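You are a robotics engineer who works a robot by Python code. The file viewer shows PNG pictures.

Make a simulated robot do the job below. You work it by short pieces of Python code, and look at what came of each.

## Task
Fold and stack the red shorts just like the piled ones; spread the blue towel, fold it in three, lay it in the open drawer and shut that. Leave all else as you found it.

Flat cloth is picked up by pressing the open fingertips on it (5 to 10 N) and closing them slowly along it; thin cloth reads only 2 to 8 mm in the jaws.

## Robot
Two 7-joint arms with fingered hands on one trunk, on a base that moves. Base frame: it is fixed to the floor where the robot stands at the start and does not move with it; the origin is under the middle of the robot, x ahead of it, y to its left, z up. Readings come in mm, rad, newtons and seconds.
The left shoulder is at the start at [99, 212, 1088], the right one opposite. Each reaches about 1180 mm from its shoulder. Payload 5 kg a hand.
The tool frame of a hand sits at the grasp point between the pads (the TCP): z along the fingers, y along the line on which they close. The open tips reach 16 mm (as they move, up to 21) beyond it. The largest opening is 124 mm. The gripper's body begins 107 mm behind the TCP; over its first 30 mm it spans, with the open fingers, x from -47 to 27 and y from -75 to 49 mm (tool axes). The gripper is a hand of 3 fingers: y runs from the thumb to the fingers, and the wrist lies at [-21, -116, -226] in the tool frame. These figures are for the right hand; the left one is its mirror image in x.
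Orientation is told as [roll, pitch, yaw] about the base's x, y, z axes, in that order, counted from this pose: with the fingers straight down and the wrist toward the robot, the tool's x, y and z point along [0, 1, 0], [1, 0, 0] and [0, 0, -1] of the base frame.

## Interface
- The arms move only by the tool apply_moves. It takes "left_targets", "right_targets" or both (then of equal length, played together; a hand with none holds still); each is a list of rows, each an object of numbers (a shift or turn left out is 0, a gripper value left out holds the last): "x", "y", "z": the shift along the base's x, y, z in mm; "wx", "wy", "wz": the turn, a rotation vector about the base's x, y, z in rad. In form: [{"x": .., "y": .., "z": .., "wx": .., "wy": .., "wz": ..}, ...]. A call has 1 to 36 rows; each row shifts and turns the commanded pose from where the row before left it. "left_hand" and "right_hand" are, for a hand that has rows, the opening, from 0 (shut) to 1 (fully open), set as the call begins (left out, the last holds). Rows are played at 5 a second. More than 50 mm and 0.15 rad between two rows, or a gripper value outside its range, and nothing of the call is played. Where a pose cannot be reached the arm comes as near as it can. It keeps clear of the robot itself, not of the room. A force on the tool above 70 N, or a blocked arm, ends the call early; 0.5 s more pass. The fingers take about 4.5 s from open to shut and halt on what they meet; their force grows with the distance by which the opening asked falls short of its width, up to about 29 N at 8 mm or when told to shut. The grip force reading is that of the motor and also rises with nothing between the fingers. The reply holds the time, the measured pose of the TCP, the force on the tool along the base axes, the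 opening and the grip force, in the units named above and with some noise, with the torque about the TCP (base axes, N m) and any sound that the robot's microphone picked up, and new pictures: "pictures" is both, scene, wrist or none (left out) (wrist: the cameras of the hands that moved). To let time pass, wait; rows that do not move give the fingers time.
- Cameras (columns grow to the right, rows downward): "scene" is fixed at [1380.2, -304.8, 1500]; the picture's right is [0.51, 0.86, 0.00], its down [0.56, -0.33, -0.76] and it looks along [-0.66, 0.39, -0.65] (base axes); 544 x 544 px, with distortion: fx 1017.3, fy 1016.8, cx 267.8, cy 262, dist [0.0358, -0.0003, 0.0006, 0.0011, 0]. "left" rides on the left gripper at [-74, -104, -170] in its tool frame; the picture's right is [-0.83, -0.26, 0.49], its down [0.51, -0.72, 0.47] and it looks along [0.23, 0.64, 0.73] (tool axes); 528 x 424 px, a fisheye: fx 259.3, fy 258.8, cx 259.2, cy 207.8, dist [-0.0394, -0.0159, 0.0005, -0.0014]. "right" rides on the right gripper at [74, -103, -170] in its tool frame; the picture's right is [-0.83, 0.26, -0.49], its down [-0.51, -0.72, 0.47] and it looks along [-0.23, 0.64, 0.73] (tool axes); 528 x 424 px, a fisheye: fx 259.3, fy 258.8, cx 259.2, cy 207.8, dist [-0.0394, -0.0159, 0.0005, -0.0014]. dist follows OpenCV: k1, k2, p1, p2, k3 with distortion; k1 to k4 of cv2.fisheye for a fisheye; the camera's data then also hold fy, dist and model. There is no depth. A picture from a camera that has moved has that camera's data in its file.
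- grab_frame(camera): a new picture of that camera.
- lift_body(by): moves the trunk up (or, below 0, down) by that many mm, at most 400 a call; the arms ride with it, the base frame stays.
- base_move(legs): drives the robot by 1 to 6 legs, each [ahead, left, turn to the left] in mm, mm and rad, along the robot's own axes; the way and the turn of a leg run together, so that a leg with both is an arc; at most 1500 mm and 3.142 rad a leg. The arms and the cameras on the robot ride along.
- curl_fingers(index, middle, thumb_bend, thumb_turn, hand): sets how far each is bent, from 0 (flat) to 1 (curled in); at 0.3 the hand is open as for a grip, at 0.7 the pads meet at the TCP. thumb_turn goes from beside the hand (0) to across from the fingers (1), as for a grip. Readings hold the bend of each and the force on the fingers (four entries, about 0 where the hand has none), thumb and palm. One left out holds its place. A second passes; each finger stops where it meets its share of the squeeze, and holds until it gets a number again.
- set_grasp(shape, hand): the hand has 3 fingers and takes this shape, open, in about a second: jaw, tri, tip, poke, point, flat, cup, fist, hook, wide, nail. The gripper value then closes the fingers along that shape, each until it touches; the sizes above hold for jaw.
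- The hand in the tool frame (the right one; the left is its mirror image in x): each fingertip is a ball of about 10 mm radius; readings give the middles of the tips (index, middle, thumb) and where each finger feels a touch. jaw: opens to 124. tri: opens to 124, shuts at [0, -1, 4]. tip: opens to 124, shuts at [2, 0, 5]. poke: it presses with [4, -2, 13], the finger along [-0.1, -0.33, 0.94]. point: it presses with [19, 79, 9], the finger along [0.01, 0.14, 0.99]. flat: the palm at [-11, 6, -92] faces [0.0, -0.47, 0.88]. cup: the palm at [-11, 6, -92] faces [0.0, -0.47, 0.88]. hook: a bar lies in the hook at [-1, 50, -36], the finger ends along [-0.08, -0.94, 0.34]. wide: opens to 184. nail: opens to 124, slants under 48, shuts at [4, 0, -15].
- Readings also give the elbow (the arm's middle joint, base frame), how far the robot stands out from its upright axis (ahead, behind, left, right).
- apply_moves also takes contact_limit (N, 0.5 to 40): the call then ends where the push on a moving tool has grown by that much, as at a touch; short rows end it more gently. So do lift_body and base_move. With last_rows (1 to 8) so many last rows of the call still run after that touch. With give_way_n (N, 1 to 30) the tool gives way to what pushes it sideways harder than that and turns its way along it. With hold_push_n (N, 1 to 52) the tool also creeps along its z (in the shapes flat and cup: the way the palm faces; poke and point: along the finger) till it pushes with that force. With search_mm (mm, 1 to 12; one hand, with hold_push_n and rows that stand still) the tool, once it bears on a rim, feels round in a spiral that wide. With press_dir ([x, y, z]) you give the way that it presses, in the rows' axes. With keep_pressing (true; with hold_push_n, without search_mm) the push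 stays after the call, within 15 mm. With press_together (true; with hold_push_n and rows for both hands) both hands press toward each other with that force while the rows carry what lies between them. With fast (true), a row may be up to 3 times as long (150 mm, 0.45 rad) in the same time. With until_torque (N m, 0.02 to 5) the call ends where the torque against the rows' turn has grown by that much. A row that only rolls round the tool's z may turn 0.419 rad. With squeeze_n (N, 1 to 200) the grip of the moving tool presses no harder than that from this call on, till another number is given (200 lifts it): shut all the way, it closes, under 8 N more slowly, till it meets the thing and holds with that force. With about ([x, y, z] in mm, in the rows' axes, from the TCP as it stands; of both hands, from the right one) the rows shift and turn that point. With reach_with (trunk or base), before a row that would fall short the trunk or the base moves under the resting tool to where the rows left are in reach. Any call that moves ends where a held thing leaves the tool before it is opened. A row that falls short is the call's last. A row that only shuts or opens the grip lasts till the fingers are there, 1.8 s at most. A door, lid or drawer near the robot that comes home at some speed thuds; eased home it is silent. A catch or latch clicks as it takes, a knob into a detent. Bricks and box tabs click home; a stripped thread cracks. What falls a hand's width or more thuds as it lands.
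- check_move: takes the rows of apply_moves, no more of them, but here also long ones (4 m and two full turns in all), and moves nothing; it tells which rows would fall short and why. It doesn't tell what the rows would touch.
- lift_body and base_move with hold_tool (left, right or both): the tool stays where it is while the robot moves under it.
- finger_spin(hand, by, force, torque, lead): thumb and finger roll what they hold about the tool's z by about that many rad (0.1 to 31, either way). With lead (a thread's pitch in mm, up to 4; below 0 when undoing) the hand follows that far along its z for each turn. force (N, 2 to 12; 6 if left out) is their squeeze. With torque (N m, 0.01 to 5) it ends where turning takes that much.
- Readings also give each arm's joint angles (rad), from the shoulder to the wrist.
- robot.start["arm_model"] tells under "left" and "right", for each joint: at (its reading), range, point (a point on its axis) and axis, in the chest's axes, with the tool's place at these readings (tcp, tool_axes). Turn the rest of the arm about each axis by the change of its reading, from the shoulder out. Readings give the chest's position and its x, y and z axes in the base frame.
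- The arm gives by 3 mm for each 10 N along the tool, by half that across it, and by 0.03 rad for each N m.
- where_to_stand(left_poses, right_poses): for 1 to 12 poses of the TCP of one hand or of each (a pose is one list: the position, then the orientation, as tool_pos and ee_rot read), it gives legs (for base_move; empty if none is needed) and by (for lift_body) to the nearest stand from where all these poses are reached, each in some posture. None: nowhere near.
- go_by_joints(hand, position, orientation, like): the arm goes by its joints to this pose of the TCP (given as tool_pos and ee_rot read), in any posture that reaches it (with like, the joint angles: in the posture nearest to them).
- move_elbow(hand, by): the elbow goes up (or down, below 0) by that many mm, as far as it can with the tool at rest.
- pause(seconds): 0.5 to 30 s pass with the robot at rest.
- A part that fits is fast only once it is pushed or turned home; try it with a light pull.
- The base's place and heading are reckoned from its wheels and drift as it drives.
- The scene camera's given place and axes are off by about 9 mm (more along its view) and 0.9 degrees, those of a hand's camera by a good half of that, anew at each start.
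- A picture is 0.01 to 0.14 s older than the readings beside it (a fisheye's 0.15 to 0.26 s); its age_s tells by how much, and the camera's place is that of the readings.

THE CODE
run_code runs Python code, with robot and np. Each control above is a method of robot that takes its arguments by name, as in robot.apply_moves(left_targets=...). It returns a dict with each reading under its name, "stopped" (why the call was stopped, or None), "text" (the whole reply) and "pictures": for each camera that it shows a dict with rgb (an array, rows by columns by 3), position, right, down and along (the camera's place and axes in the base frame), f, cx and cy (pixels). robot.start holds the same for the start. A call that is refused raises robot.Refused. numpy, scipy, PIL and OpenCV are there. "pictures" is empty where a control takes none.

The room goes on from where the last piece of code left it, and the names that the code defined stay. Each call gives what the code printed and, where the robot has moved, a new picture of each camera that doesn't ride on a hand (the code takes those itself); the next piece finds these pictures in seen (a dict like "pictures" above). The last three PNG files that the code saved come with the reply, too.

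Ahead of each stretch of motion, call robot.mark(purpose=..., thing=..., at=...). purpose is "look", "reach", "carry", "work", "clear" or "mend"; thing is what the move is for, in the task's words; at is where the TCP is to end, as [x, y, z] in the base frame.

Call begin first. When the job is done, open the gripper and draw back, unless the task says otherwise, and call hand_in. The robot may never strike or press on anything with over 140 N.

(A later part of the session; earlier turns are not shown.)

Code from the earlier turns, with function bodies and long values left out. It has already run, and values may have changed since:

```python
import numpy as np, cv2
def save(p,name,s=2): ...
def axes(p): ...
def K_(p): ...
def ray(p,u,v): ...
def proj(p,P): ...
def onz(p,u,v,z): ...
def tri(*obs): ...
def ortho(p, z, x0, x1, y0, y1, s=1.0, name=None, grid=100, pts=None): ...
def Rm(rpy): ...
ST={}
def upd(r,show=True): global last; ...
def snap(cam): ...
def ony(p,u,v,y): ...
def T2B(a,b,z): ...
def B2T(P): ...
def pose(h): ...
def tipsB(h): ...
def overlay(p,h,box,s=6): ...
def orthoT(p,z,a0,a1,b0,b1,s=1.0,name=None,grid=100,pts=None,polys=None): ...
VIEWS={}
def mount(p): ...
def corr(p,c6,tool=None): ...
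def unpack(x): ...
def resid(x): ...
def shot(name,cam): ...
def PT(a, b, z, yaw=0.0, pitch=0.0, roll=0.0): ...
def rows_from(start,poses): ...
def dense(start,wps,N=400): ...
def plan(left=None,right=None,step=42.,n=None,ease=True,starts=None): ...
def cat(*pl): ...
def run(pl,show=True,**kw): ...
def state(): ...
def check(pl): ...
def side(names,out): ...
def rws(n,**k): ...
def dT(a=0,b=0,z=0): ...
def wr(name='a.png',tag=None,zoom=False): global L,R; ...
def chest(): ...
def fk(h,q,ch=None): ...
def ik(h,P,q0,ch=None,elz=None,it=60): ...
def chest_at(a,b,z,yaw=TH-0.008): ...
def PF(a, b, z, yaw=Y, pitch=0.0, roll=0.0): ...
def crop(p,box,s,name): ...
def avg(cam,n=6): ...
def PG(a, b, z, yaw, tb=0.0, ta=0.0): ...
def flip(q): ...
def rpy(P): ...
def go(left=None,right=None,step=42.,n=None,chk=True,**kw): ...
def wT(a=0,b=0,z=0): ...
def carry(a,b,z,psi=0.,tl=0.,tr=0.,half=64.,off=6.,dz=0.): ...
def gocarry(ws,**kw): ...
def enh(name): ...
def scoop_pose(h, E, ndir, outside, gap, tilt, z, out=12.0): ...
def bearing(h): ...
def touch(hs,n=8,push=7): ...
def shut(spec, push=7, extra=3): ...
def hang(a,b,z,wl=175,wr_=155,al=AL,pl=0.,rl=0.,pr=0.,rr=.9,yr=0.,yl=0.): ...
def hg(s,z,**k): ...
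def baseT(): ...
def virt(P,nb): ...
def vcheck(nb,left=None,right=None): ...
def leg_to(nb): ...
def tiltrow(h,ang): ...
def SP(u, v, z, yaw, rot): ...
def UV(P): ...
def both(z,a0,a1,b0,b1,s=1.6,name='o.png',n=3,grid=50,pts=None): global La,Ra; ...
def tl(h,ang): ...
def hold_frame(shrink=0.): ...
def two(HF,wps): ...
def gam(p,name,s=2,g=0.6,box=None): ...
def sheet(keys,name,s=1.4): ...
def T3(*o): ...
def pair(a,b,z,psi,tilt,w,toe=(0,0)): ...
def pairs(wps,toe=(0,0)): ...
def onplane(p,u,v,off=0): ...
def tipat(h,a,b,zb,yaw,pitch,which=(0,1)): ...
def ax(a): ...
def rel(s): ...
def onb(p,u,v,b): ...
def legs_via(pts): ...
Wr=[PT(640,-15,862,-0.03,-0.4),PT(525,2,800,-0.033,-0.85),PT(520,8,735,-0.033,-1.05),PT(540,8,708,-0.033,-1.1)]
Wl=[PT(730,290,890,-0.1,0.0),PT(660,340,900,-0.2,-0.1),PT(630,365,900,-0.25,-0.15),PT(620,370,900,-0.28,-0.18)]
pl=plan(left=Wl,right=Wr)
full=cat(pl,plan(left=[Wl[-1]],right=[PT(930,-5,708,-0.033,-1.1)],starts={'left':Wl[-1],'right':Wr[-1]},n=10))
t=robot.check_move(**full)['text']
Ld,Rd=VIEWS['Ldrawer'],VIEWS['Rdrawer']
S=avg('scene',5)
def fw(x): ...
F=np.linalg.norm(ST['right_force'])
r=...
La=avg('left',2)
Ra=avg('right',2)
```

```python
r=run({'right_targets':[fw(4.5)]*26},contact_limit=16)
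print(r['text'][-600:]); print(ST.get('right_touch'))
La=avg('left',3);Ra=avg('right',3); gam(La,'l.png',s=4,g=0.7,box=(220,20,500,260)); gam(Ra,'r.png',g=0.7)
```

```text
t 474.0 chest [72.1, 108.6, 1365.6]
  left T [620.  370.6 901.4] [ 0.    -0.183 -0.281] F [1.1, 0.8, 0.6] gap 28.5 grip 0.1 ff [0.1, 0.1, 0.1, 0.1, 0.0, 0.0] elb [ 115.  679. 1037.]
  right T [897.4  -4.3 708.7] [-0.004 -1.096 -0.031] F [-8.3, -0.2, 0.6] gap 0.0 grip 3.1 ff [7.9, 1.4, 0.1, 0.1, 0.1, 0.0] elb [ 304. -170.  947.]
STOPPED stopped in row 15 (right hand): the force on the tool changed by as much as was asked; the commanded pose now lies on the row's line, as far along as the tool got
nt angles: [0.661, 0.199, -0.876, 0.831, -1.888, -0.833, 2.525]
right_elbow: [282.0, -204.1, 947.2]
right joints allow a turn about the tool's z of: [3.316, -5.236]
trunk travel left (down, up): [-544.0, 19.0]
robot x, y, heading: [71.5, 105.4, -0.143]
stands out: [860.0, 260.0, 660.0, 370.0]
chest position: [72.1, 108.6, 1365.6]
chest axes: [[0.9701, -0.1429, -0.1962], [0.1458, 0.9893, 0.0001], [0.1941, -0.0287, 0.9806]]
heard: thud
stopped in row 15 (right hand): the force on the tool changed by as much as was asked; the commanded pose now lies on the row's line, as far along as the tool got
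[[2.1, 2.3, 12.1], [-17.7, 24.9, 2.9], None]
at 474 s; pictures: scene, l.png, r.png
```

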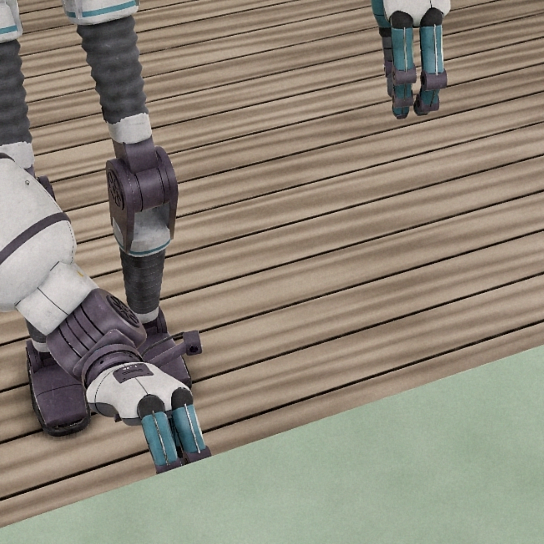

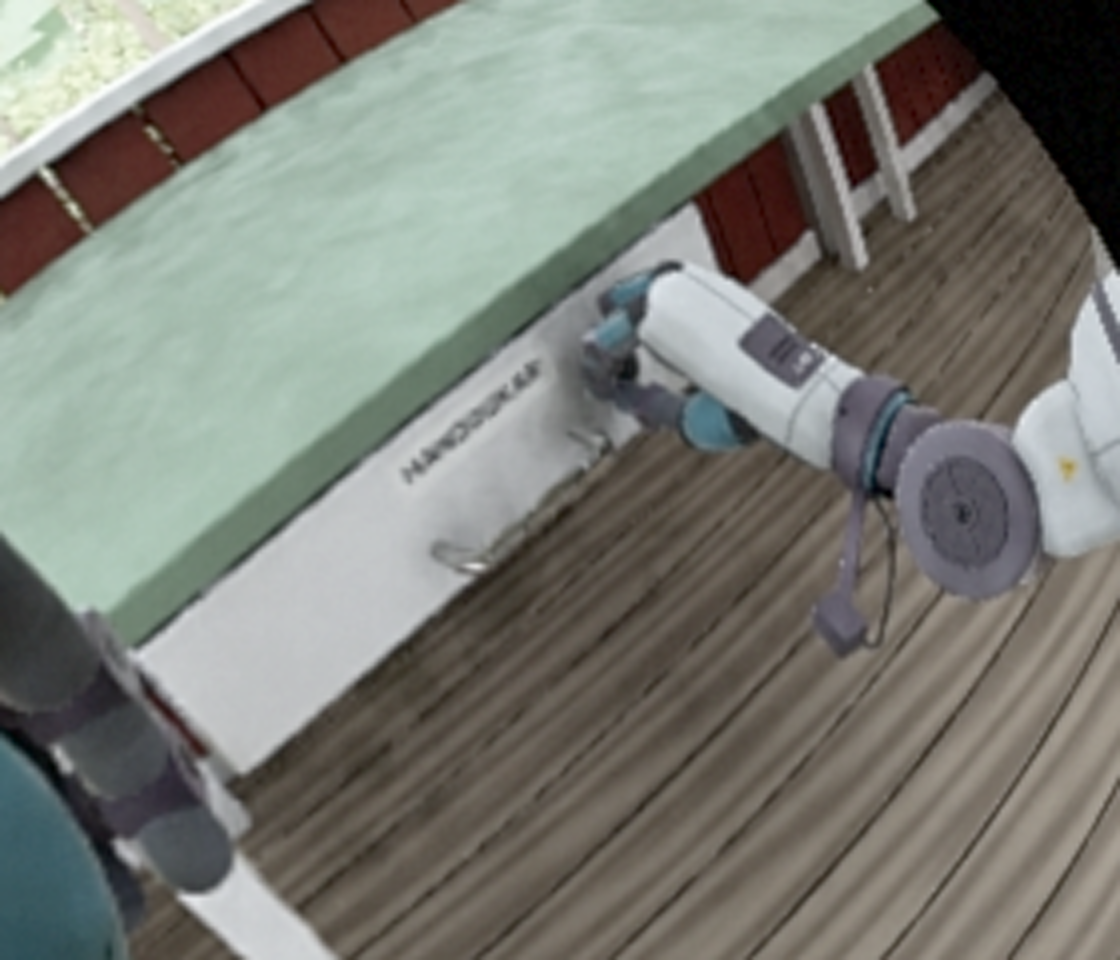

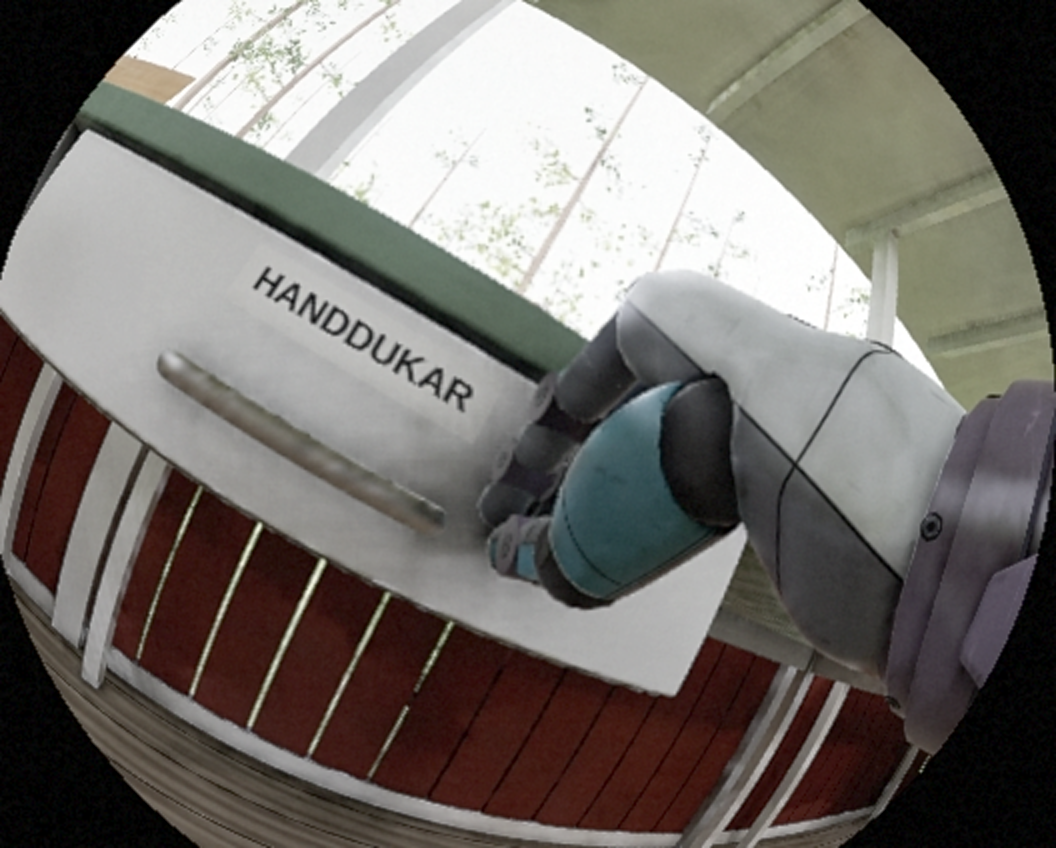

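```python
robot.mark(purpose='clear',thing='drawer',at=T2B(660,-130,930).tolist())
go(right=[PT(840,-4,712,-0.033,-1.08),PT(740,-40,790,-0.1,-0.75),PT(660,-130,930,-0.25,-0.3)],left=[PT(620,368,903,-0.28,-0.18),PT(620,362,915,-0.28,-0.2),PT(620,350,930,-0.28,-0.22)],left_hand=1.0,right_hand=1.0,step=24)
r=upd(robot.pause(seconds=1.0),False); state()
La=avg('left',5);Ra=avg('right',5); gam(La,'l.png',g=0.8); gam(Ra,'r.png',g=0.8)
u,v=proj(La,T2B(1140,-860,835))[:2]; print(u,v, proj(Ra,T2B(1140,-860,835)))
```

```text
t 478.2 chest [73.1, 108.8, 1365.4]
  left T [620.1 349.9 929.1] [ 0.    -0.218 -0.283] F [0.8, 0.7, 0.2] gap 116.3 grip 0.1 ff [0.0, 0.0, 0.0, 0.1, 0.1, 0.0] elb [ 122.  672. 1029.]
  right T [ 662.8 -129.3  930.2] [ 0.007 -0.302 -0.25 ] F [0.4, -0.7, 0.5] gap 117.0 grip 0.0 ff [0.0, 0.0, 0.0, 0.0, 0.0, 0.0] elb [ 154. -368.  975.]
t 479.2 chest [73.2, 108.7, 1365.4]
  left T [620.3 350.  929.2] [ 0.    -0.218 -0.283] F [0.9, 0.7, 0.2] gap 116.3 grip 0.1 ff [0.0, 0.0, 0.0, 0.0, 0.0, 0.0] elb [ 122.  672. 1029.]
  right T [ 663. -129.  930.] [ 0.007 -0.302 -0.25 ] F [0.6, -0.5, 0.2] gap 117.0 grip 0.1 ff [0.0, 0.0, 0.0, 0.1, 0.0, 0.0] elb [ 154. -368.  975.]
424.18956176735014 9.402606576902457 [387.861 218.851]
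at 480 s; pictures: scene, l.png, r.png
```

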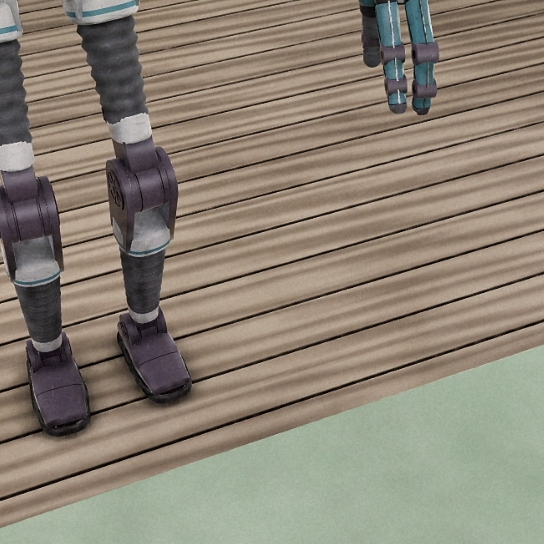

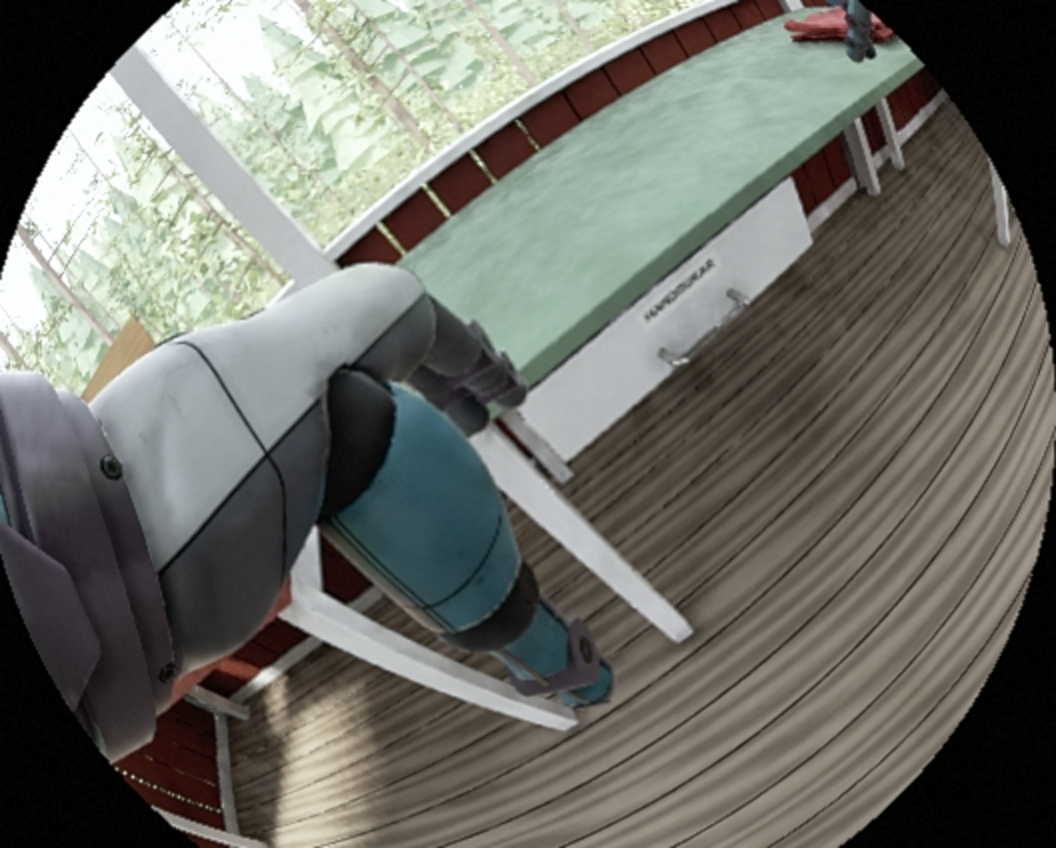

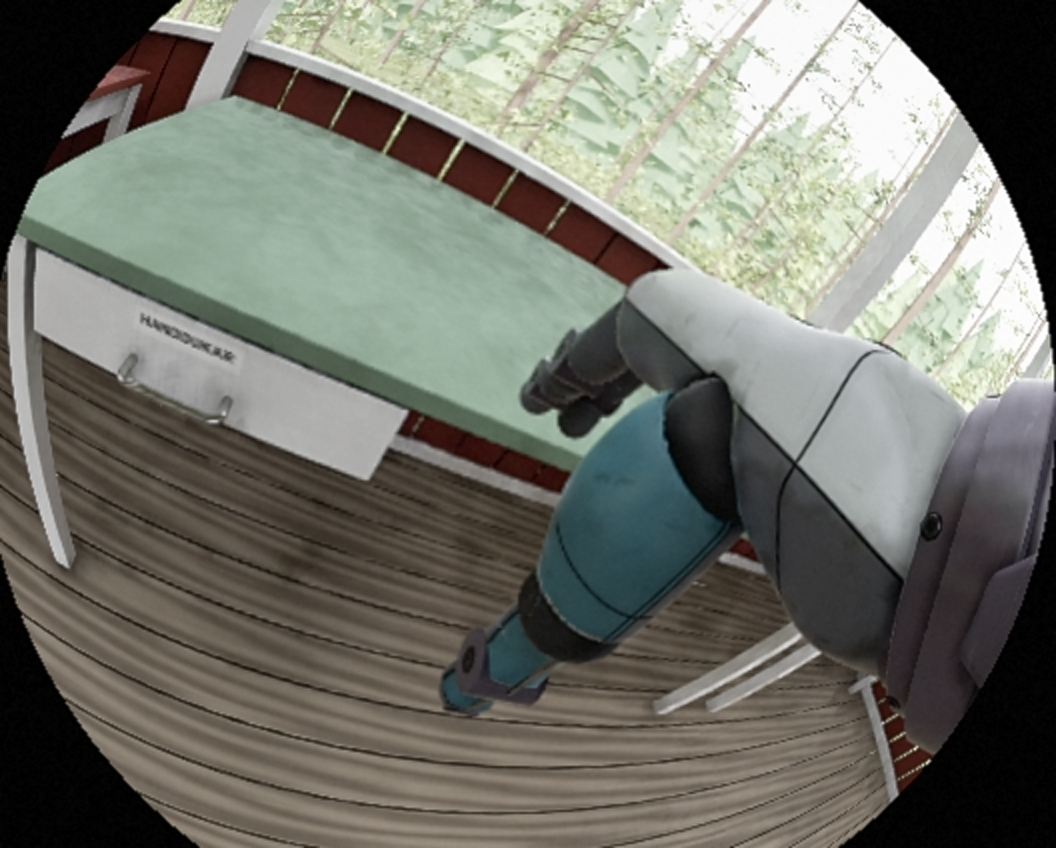

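```python
from PIL import Image
r = robot.grab_frame(camera="scene")
p = r["pictures"]["scene"] if "pictures" in r else r
Image.fromarray(np.asarray(p["rgb"]).astype(np.uint8)).resize((1088,1088), Image.LANCZOS).save("final_scene.png")
for c in ("left","right"):
    rr = robot.grab_frame(camera=c)
    pp = rr["pictures"][c] if "pictures" in rr else rr
    Image.fromarray(np.asarray(pp["rgb"]).astype(np.uint8)).resize((1056,848), Image.LANCZOS).save(f"final_{c}.png")
print(rr.get("text",""))
```

```text
taken
at 483 s; pictures: final_scene.png, final_left.png, final_right.png
```

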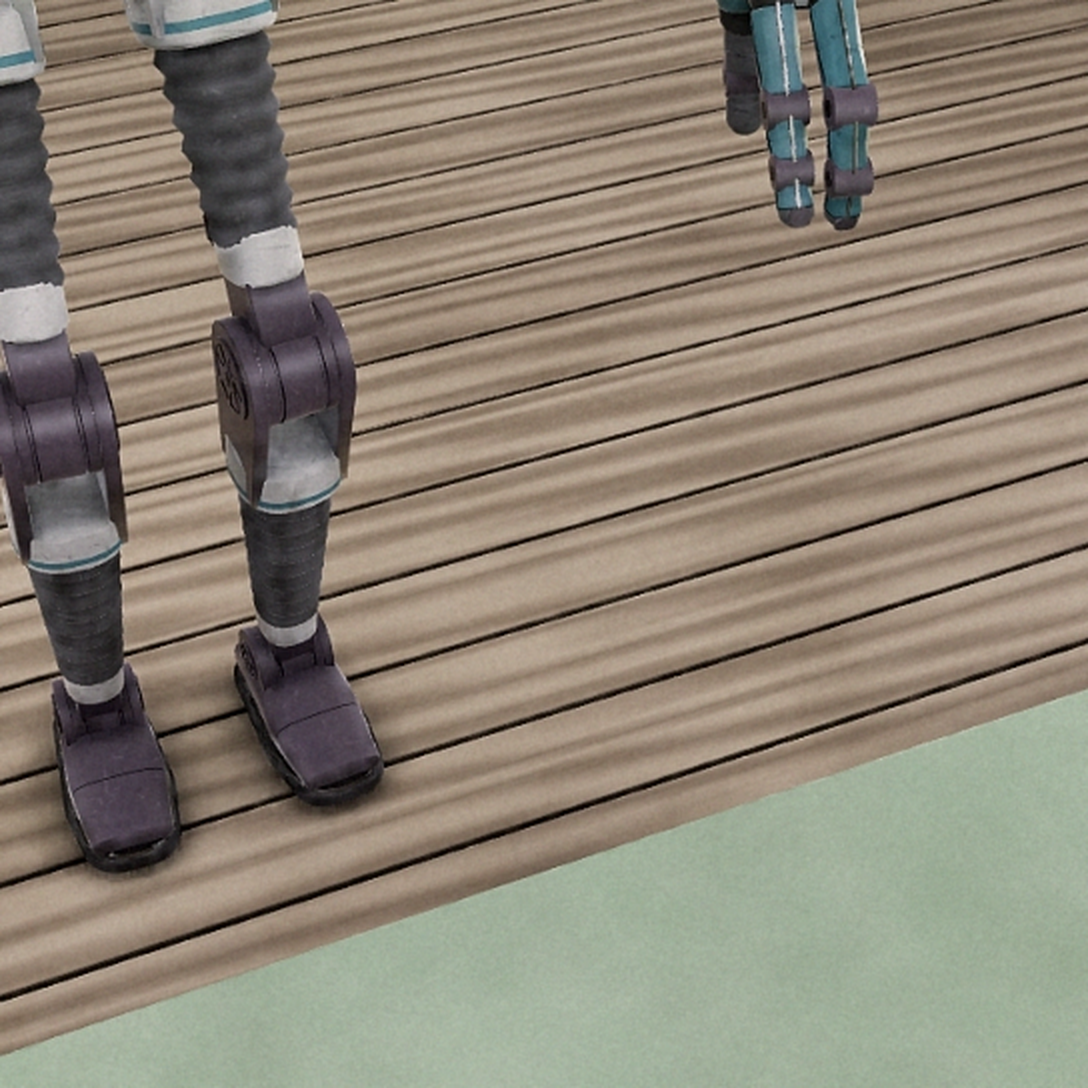

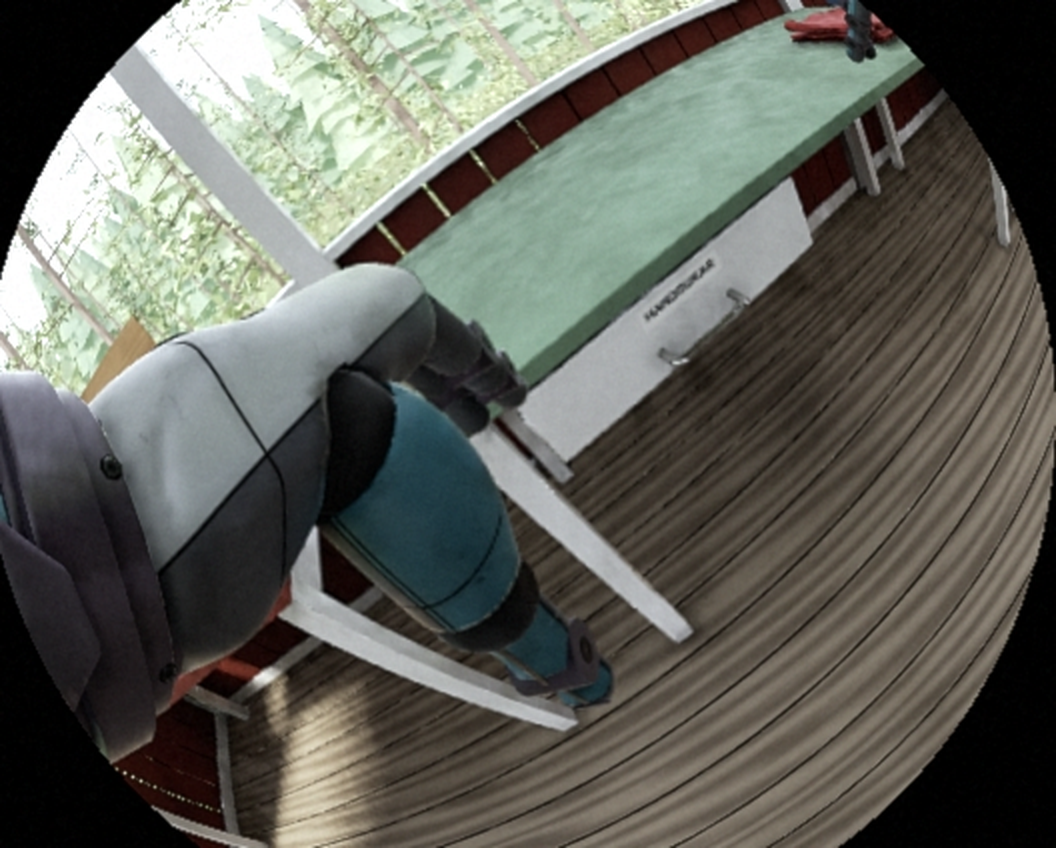

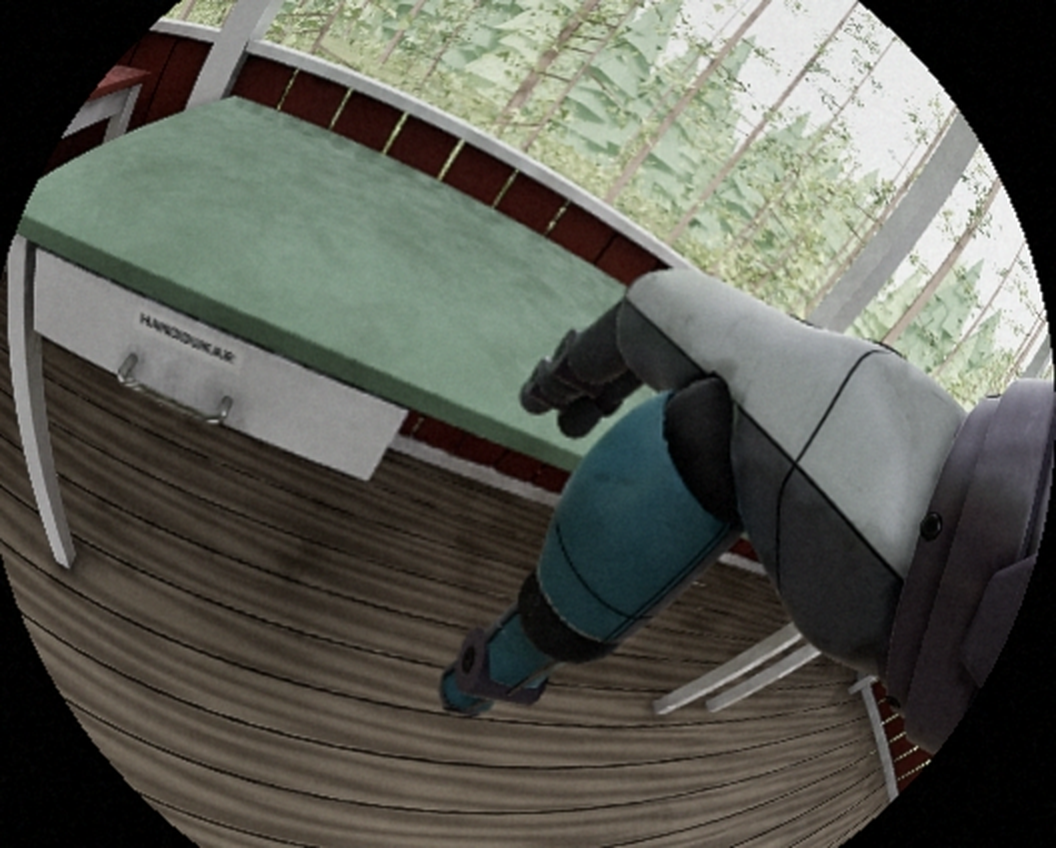

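Request:
hand_in()

```text
Handed in.
```

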